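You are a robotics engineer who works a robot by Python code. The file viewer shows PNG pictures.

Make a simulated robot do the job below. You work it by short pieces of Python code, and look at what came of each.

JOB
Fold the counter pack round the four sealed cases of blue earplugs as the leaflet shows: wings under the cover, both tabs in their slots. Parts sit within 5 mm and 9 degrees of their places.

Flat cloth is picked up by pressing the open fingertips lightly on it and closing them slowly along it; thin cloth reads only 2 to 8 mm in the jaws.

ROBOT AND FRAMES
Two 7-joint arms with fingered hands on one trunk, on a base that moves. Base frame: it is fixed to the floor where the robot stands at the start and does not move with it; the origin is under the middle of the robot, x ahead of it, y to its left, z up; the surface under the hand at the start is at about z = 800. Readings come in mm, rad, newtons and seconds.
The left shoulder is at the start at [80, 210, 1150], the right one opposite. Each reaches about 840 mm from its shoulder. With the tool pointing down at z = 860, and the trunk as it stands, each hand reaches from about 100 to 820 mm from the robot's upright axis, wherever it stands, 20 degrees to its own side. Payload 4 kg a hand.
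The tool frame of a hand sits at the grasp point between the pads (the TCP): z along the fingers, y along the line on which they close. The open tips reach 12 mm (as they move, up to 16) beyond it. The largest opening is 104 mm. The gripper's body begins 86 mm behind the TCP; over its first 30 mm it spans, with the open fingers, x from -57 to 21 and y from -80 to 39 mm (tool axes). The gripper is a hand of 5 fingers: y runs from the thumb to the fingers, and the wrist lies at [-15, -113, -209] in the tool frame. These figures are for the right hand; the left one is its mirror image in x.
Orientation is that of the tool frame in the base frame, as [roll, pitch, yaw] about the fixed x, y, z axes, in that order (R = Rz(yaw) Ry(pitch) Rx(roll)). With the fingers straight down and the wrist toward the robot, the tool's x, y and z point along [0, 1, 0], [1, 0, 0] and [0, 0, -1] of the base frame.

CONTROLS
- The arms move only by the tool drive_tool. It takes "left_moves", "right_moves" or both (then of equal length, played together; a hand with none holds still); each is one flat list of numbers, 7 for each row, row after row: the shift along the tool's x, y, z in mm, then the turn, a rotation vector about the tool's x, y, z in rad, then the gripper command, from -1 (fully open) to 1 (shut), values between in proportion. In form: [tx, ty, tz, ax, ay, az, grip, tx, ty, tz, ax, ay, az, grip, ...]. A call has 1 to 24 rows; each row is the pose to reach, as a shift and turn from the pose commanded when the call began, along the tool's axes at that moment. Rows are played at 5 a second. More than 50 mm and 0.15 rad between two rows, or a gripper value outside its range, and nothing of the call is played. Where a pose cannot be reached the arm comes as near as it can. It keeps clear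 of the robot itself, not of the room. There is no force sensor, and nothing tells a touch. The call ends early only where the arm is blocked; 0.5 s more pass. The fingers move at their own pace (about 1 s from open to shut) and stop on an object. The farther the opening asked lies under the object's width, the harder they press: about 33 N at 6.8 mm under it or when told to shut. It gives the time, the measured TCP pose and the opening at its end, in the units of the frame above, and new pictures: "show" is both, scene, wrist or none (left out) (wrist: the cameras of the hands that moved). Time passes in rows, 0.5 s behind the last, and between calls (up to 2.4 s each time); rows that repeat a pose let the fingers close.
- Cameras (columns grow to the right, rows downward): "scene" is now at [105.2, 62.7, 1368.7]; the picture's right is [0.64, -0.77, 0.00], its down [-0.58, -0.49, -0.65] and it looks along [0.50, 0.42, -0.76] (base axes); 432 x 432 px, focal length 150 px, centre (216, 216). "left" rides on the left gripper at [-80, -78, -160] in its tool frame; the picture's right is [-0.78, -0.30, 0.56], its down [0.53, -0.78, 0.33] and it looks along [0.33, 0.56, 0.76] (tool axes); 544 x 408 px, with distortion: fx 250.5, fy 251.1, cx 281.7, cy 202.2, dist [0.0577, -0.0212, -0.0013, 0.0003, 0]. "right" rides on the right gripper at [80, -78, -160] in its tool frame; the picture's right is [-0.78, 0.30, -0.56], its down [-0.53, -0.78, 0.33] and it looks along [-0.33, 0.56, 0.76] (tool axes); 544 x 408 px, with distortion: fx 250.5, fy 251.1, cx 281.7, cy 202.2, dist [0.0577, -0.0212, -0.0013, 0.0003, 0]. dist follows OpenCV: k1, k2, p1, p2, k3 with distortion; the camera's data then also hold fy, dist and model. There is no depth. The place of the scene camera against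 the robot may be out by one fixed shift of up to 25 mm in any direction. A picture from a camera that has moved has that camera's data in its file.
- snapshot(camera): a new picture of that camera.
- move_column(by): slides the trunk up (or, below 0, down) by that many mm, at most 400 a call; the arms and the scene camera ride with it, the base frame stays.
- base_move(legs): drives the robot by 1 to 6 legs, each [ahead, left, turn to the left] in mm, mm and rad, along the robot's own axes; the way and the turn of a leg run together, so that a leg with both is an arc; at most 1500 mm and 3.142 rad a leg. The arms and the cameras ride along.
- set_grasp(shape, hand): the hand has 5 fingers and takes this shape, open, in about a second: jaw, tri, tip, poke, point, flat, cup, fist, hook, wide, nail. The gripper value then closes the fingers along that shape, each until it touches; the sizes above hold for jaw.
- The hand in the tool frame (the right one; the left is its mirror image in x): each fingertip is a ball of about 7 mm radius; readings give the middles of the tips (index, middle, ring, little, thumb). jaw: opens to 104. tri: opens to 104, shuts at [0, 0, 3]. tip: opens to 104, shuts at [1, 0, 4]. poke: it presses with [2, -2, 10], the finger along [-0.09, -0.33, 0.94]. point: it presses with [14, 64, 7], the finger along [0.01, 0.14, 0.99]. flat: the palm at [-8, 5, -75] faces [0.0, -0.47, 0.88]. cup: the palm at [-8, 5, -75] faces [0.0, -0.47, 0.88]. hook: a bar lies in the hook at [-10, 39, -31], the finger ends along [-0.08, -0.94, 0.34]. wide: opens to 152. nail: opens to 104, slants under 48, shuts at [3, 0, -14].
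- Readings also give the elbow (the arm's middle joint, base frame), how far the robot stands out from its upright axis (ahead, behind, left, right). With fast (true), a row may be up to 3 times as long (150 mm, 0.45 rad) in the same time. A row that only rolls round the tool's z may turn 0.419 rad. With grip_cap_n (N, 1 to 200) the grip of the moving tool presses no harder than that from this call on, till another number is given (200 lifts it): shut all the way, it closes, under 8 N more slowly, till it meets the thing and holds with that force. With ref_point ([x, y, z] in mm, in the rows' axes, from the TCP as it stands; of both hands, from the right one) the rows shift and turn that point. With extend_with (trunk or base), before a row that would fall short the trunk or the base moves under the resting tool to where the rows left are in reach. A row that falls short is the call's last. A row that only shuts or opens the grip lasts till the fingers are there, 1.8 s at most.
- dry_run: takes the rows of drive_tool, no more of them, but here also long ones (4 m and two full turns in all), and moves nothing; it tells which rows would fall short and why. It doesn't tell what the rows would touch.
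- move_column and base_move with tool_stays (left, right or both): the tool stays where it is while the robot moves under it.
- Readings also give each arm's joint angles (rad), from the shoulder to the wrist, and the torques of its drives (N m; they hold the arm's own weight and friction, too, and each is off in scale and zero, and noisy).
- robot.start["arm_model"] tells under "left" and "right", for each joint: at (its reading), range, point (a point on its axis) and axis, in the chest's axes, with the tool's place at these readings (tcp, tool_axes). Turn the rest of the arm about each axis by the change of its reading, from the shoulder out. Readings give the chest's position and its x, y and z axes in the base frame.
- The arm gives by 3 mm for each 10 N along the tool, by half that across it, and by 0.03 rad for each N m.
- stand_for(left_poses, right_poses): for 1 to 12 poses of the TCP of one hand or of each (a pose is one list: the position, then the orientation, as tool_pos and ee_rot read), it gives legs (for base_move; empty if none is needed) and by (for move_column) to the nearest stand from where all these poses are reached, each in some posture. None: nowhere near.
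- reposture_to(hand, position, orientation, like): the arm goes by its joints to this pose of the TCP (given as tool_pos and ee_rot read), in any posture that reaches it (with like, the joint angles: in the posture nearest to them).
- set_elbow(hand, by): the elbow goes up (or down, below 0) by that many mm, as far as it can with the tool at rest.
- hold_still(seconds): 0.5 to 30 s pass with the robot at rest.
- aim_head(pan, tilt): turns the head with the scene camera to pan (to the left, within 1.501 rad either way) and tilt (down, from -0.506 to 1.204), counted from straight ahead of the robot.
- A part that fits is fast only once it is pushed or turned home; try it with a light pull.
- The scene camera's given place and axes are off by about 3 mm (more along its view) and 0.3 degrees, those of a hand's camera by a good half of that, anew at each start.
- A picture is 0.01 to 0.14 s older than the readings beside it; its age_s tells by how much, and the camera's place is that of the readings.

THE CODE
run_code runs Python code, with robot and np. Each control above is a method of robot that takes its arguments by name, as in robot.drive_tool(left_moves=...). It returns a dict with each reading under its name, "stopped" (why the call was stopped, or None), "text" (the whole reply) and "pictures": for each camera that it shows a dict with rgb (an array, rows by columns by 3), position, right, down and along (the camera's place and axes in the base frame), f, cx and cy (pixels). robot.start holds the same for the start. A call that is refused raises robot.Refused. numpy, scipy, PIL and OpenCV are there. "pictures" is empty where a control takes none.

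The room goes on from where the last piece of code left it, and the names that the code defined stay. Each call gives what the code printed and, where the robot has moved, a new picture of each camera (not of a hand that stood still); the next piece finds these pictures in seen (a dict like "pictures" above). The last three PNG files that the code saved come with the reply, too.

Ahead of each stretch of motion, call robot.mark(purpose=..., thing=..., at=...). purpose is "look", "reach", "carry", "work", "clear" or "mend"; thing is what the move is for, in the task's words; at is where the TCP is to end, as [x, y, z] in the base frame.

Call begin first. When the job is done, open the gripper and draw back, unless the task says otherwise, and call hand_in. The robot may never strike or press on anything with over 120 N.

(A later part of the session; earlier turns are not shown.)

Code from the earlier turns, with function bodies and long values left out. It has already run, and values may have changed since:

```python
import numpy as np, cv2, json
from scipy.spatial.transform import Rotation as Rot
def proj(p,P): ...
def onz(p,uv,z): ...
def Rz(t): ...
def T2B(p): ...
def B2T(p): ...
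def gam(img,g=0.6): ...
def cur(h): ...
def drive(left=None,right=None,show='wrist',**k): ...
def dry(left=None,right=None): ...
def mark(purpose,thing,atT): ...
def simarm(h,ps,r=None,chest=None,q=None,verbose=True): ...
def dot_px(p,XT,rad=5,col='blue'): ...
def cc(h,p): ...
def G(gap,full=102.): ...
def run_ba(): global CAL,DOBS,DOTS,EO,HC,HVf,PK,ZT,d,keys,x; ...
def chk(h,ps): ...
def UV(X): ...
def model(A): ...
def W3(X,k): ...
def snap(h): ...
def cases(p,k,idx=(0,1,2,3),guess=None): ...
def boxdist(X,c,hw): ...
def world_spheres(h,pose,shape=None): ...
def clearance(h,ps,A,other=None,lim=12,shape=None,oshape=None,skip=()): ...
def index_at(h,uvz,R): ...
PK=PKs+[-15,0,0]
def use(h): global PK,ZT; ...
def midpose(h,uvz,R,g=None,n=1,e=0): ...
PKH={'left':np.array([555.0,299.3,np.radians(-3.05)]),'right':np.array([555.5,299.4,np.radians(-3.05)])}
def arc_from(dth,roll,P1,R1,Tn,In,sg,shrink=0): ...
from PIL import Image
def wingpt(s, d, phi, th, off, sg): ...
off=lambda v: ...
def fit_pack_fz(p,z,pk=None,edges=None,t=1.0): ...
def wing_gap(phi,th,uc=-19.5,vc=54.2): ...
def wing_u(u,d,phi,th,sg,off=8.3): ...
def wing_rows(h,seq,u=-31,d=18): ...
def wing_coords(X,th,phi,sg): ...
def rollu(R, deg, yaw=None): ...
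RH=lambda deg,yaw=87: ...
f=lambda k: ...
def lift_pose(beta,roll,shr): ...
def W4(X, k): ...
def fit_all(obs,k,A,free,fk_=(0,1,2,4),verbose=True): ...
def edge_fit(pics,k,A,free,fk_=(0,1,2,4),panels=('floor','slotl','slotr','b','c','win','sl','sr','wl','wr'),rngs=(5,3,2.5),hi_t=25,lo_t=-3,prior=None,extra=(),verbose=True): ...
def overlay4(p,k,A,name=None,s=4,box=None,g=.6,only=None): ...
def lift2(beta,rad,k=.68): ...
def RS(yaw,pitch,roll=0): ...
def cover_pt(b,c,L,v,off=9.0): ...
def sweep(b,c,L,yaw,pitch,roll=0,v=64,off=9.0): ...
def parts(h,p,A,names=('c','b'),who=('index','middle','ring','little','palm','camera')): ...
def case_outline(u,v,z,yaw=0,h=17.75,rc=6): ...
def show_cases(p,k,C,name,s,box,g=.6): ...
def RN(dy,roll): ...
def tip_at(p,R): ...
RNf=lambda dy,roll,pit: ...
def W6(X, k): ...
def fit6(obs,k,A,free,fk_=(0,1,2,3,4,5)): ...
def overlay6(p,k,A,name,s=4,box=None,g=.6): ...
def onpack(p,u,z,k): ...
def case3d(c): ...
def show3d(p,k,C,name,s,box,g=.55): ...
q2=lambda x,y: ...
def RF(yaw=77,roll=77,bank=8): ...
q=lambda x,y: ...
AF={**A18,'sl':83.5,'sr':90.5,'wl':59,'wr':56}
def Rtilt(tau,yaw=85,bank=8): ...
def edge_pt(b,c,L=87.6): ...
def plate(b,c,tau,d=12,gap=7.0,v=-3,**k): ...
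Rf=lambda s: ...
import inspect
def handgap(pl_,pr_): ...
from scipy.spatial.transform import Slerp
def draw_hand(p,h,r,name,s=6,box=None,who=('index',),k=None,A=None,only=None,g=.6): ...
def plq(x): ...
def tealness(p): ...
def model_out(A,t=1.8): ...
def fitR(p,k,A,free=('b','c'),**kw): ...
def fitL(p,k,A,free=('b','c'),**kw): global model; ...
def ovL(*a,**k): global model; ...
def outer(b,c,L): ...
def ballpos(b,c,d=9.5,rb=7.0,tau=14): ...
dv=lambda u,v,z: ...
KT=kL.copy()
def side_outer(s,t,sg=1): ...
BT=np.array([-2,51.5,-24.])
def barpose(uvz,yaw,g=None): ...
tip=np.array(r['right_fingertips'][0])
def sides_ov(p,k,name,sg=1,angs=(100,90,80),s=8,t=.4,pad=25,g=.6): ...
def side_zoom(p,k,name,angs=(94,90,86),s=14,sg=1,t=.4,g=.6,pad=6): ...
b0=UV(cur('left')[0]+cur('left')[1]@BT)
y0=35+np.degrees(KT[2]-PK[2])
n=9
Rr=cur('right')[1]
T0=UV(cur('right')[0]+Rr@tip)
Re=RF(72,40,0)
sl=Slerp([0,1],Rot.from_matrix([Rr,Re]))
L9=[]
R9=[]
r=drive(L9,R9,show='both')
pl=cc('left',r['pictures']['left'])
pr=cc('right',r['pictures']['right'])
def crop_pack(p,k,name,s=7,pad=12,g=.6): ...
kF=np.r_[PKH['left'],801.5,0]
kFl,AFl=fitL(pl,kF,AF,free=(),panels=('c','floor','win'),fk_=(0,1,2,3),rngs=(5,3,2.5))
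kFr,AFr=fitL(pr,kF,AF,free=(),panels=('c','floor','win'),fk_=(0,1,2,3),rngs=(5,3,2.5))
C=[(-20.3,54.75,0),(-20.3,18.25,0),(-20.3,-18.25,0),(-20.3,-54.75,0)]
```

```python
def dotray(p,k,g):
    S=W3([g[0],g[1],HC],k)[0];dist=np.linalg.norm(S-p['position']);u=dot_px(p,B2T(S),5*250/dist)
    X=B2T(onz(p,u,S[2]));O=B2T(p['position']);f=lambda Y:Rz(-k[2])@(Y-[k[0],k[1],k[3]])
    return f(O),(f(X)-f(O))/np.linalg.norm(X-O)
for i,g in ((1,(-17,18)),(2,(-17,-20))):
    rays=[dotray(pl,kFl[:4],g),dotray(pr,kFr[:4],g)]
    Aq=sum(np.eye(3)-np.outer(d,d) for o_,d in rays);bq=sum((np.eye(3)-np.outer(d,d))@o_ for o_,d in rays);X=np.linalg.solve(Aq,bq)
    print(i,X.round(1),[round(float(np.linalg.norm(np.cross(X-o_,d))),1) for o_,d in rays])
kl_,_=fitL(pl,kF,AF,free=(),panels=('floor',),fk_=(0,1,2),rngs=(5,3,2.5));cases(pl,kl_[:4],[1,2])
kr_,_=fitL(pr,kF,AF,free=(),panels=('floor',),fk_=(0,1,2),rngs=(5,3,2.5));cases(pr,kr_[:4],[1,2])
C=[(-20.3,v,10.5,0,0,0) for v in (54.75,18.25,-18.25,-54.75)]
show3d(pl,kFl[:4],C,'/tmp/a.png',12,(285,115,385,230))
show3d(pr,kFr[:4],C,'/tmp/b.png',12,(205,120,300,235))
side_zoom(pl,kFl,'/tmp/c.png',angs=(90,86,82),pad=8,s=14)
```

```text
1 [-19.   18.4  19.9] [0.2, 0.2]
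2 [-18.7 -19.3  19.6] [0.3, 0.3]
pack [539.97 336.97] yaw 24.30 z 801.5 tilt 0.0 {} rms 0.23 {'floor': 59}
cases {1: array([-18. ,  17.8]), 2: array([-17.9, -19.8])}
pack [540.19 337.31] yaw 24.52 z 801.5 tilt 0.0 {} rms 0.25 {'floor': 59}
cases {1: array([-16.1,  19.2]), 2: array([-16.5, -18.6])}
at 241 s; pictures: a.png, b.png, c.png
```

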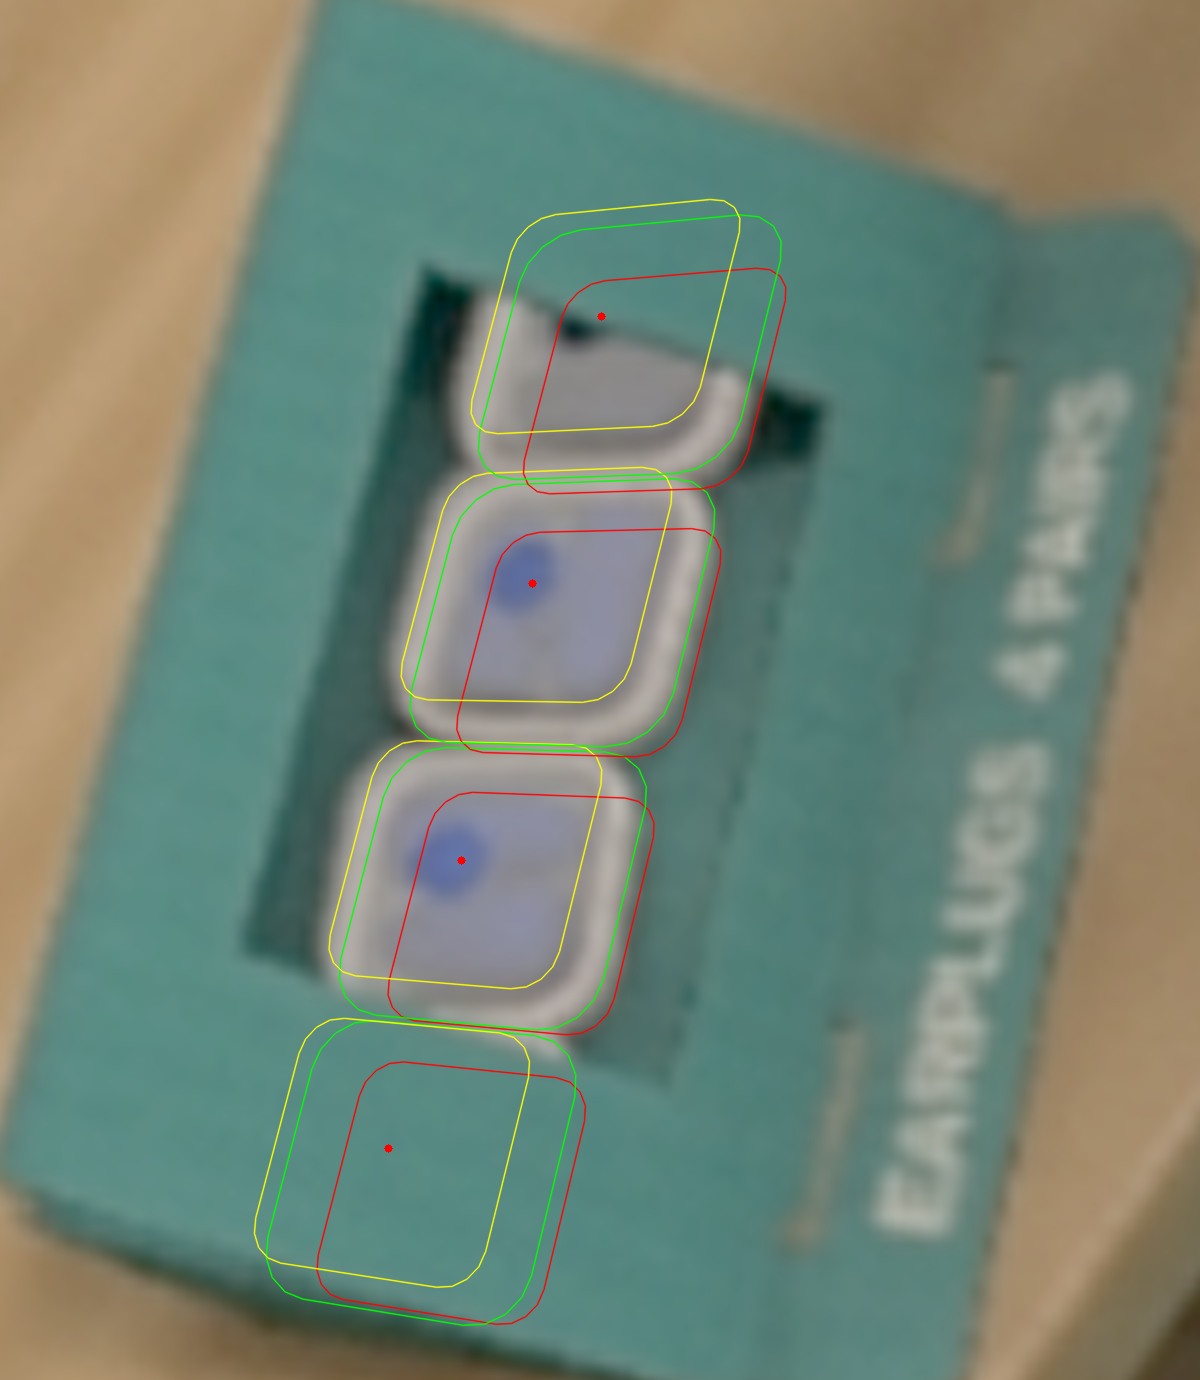

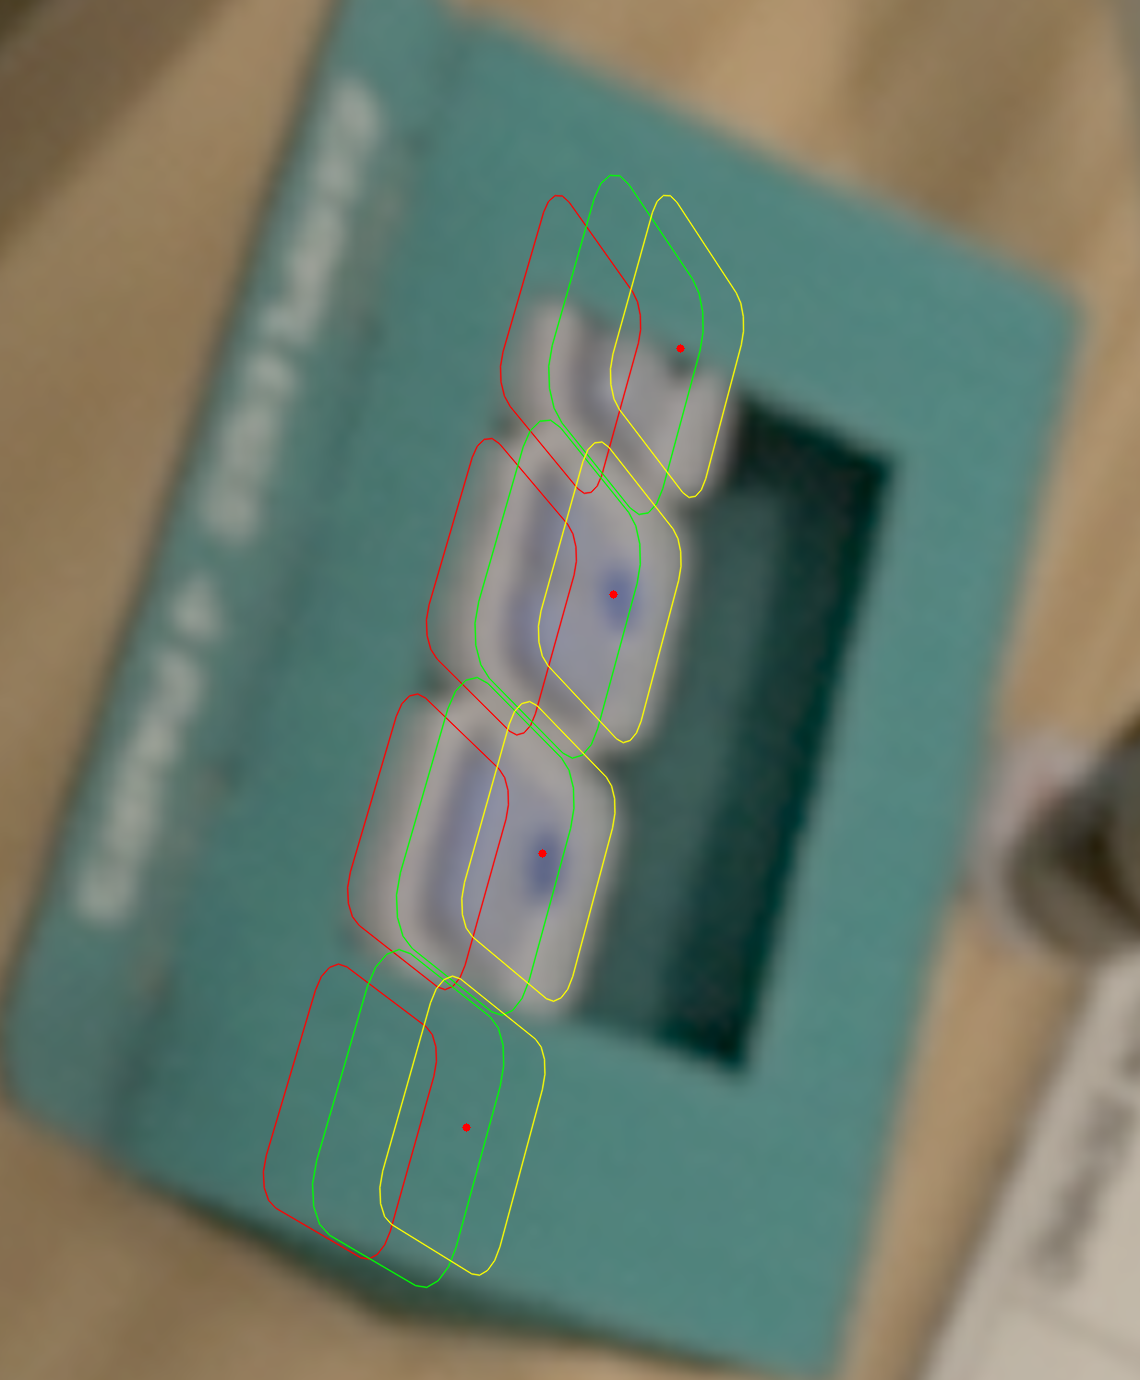

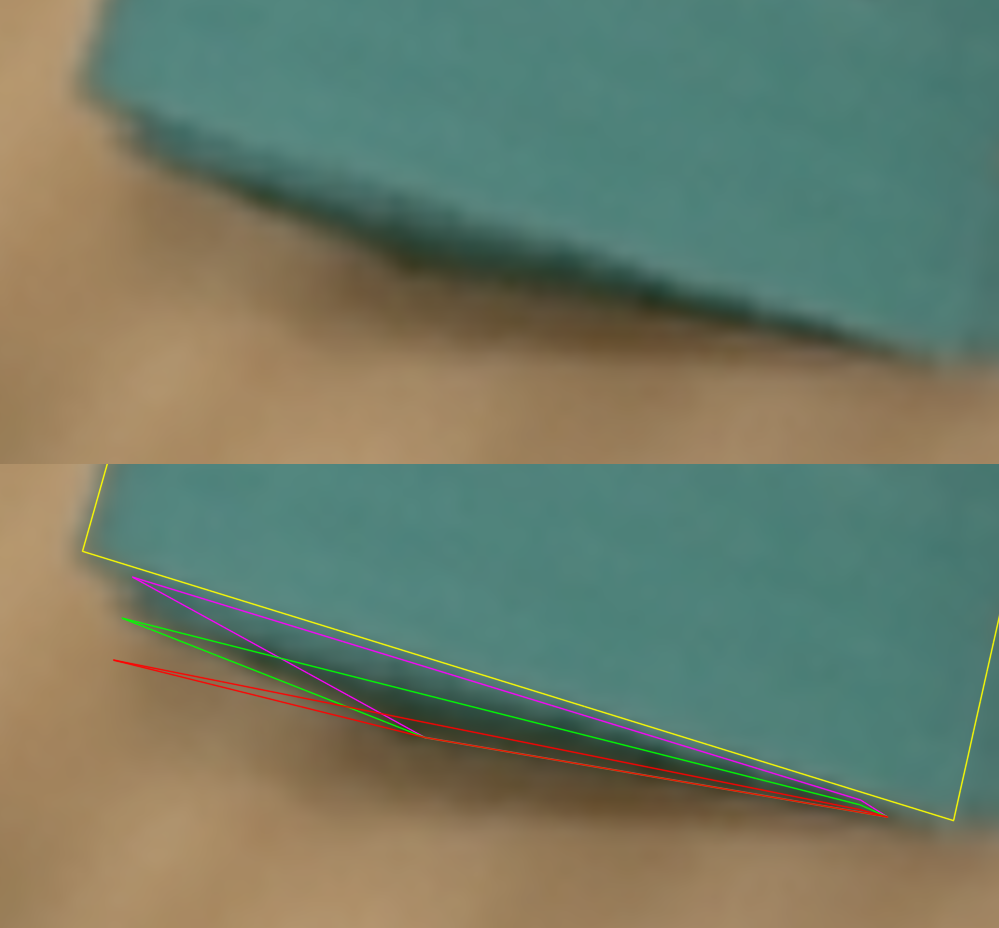

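```python
r=robot.hold_still(seconds=10)
pl=snap('left');pr=snap('right');ps_=robot.snapshot(camera='scene')['pictures']['scene']
kFl2,A_=fitL(pl,kFl,AF,free=(),panels=('c','floor','win'),fk_=(0,1,2,3),rngs=(4,3,2.5))
kFr2,A_=fitL(pr,kFr,AF,free=(),panels=('c','floor','win'),fk_=(0,1,2,3),rngs=(4,3,2.5))
side_zoom(pl,kFl2,'/tmp/a.png',angs=(90,86,82),pad=8,s=14)
side_zoom(pr,kFr2,'/tmp/b.png',angs=(96,90,84),pad=8,s=14,sg=-1)
im=cv2.resize(gam(ps_['rgb'],.7),None,fx=6,fy=6,interpolation=cv2.INTER_CUBIC)
Image.fromarray(im[125*6:330*6,180*6:432*6]).save('/tmp/c.png')
print('orange 1',B2T(onz(pl,np.array([347.,78.]),817.5)).round(), 'openings',r['left_opening'] if 'left_opening' in r else [ (k,v) for k,v in r.items() if 'gap' in k or 'open' in k])
print('orange 2 seen from right at px',proj(pr,T2B(np.array([667.4,469,812]))[None]).round(),'scene',proj(ps_,T2B(np.array([[667.4,469,812]])[0])[None]).round(),proj(ps_,T2B(np.array([603.8,177.5,812]))[None]).round())
```

```text
pack [540.94 336.67] yaw 24.25 z 798.7 tilt 0.0 {} rms 0.31 {'c': 63, 'floor': 58, 'win': 16}
pack [542.47 339.2 ] yaw 24.62 z 799.4 tilt 0.0 {} rms 0.36 {'c': 66, 'floor': 58, 'win': 28}
orange 1 [598. 179. 818.] openings [('left_finger_gap', 93.6), ('right_finger_gap', 99.4)]
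orange 2 seen from right at px [[292. 190.]] scene [[243. 204.]] [[289. 246.]]
at 255 s; pictures: scene, a.png, b.png, c.png
```

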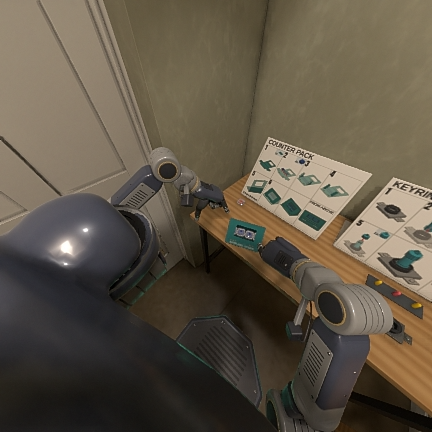

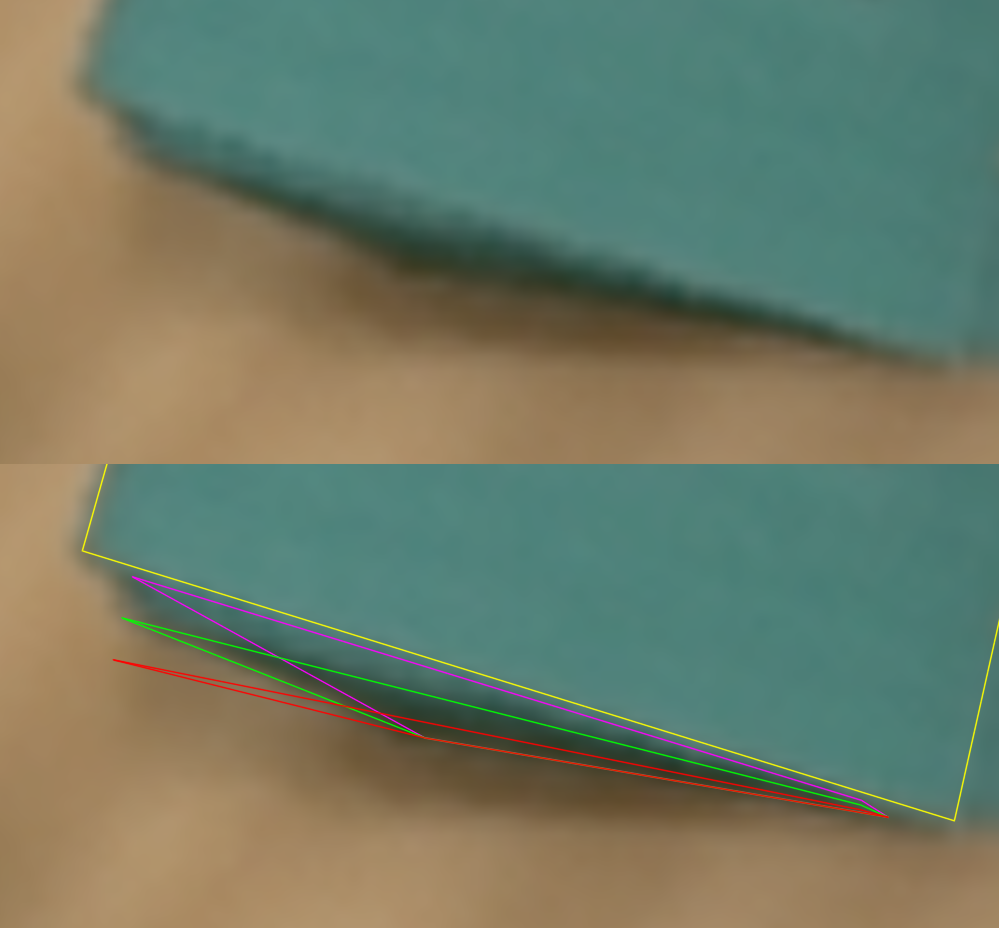

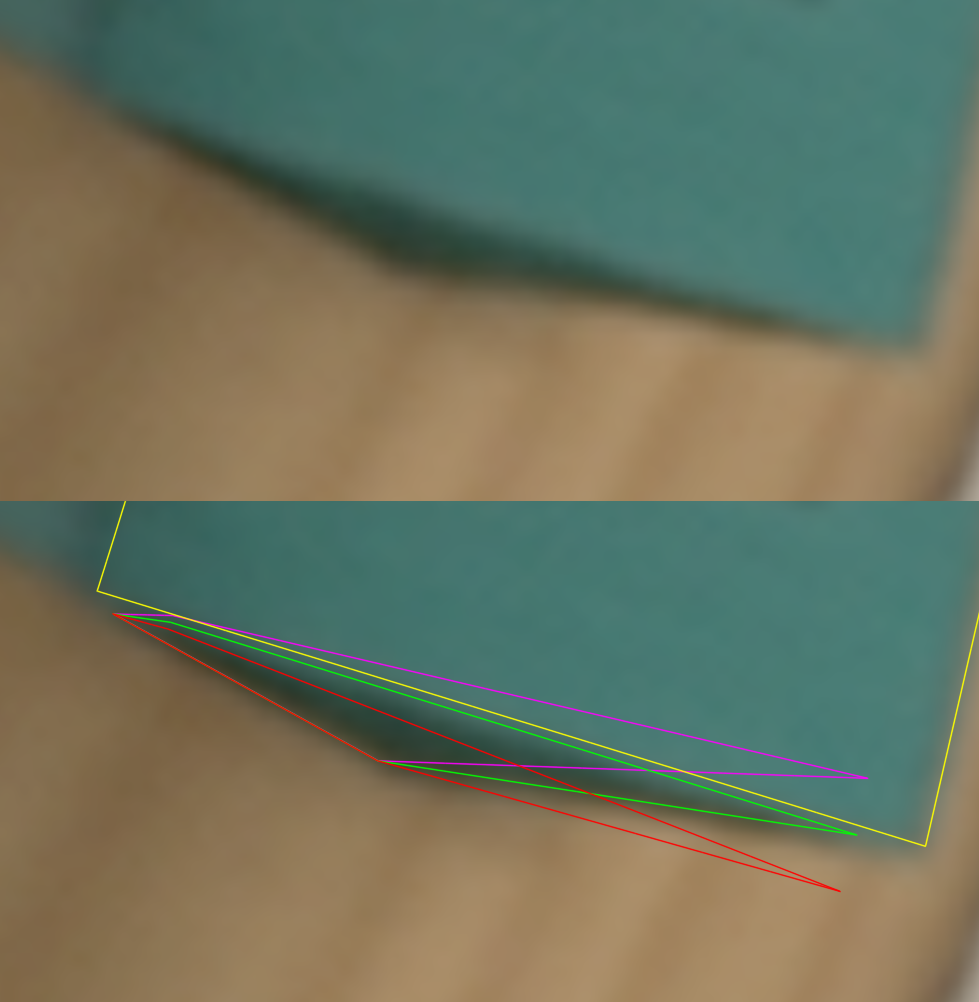

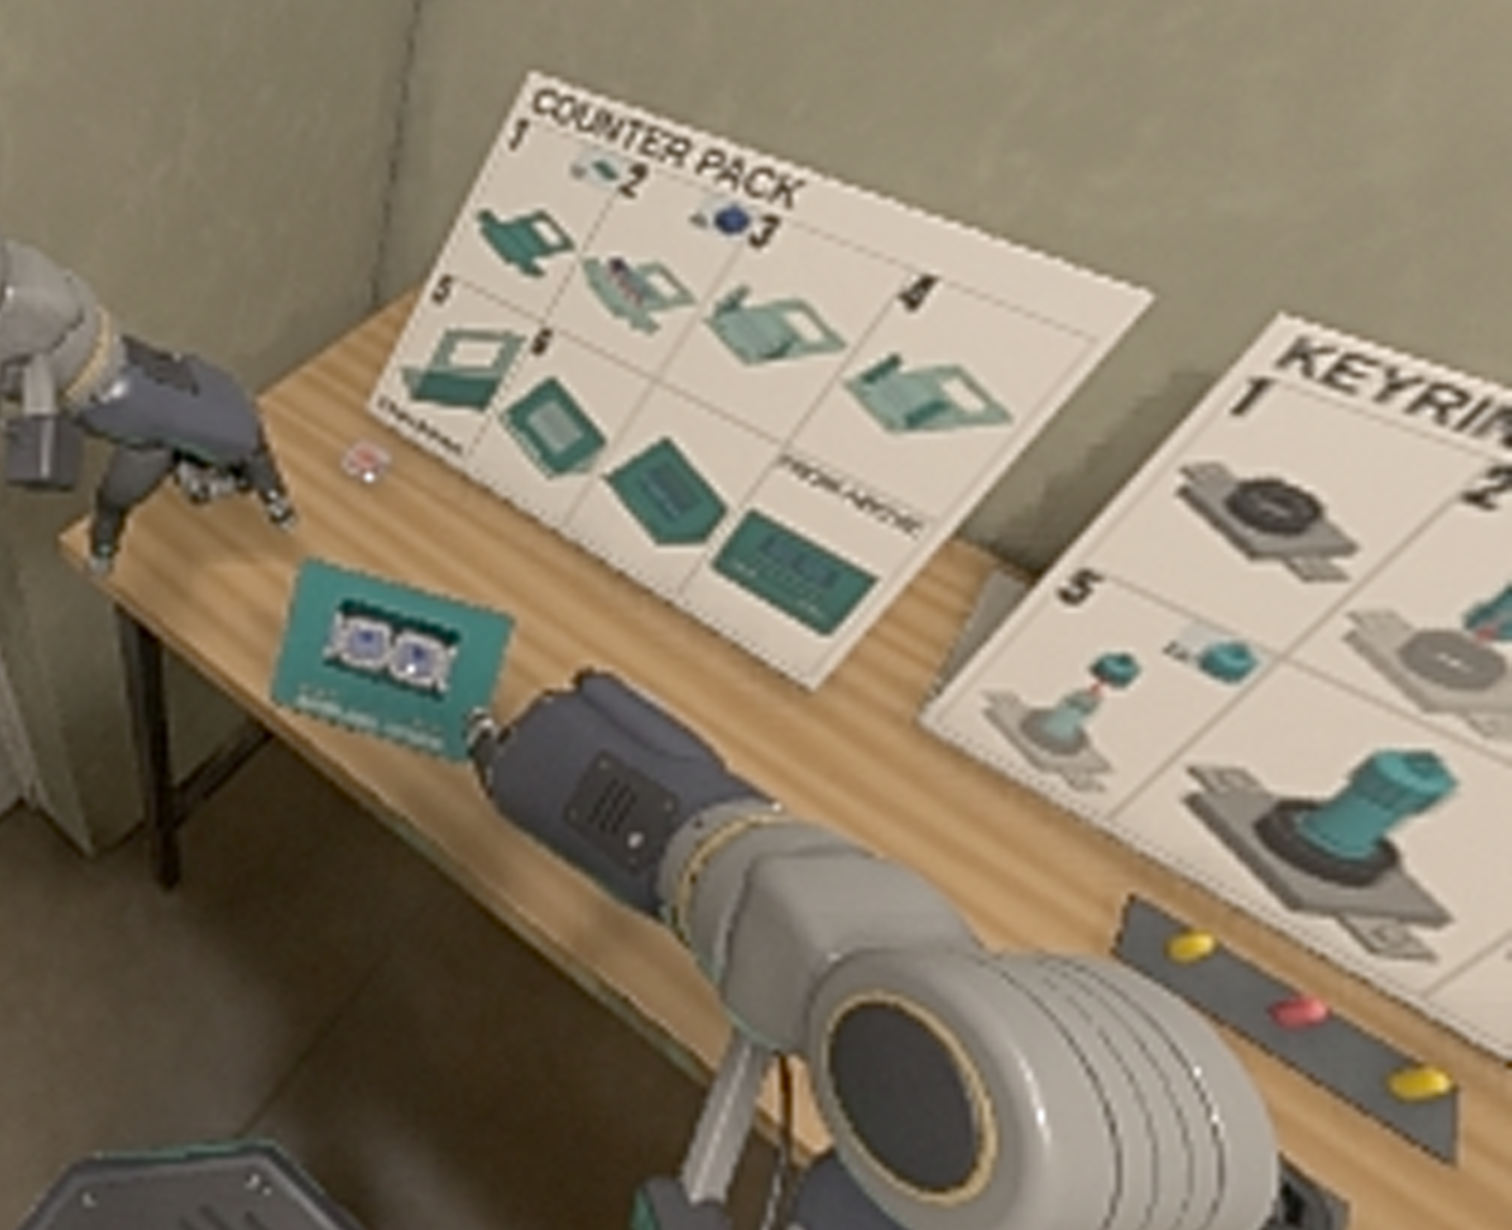

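Request:
hand_in()

```text
Handed in.
```

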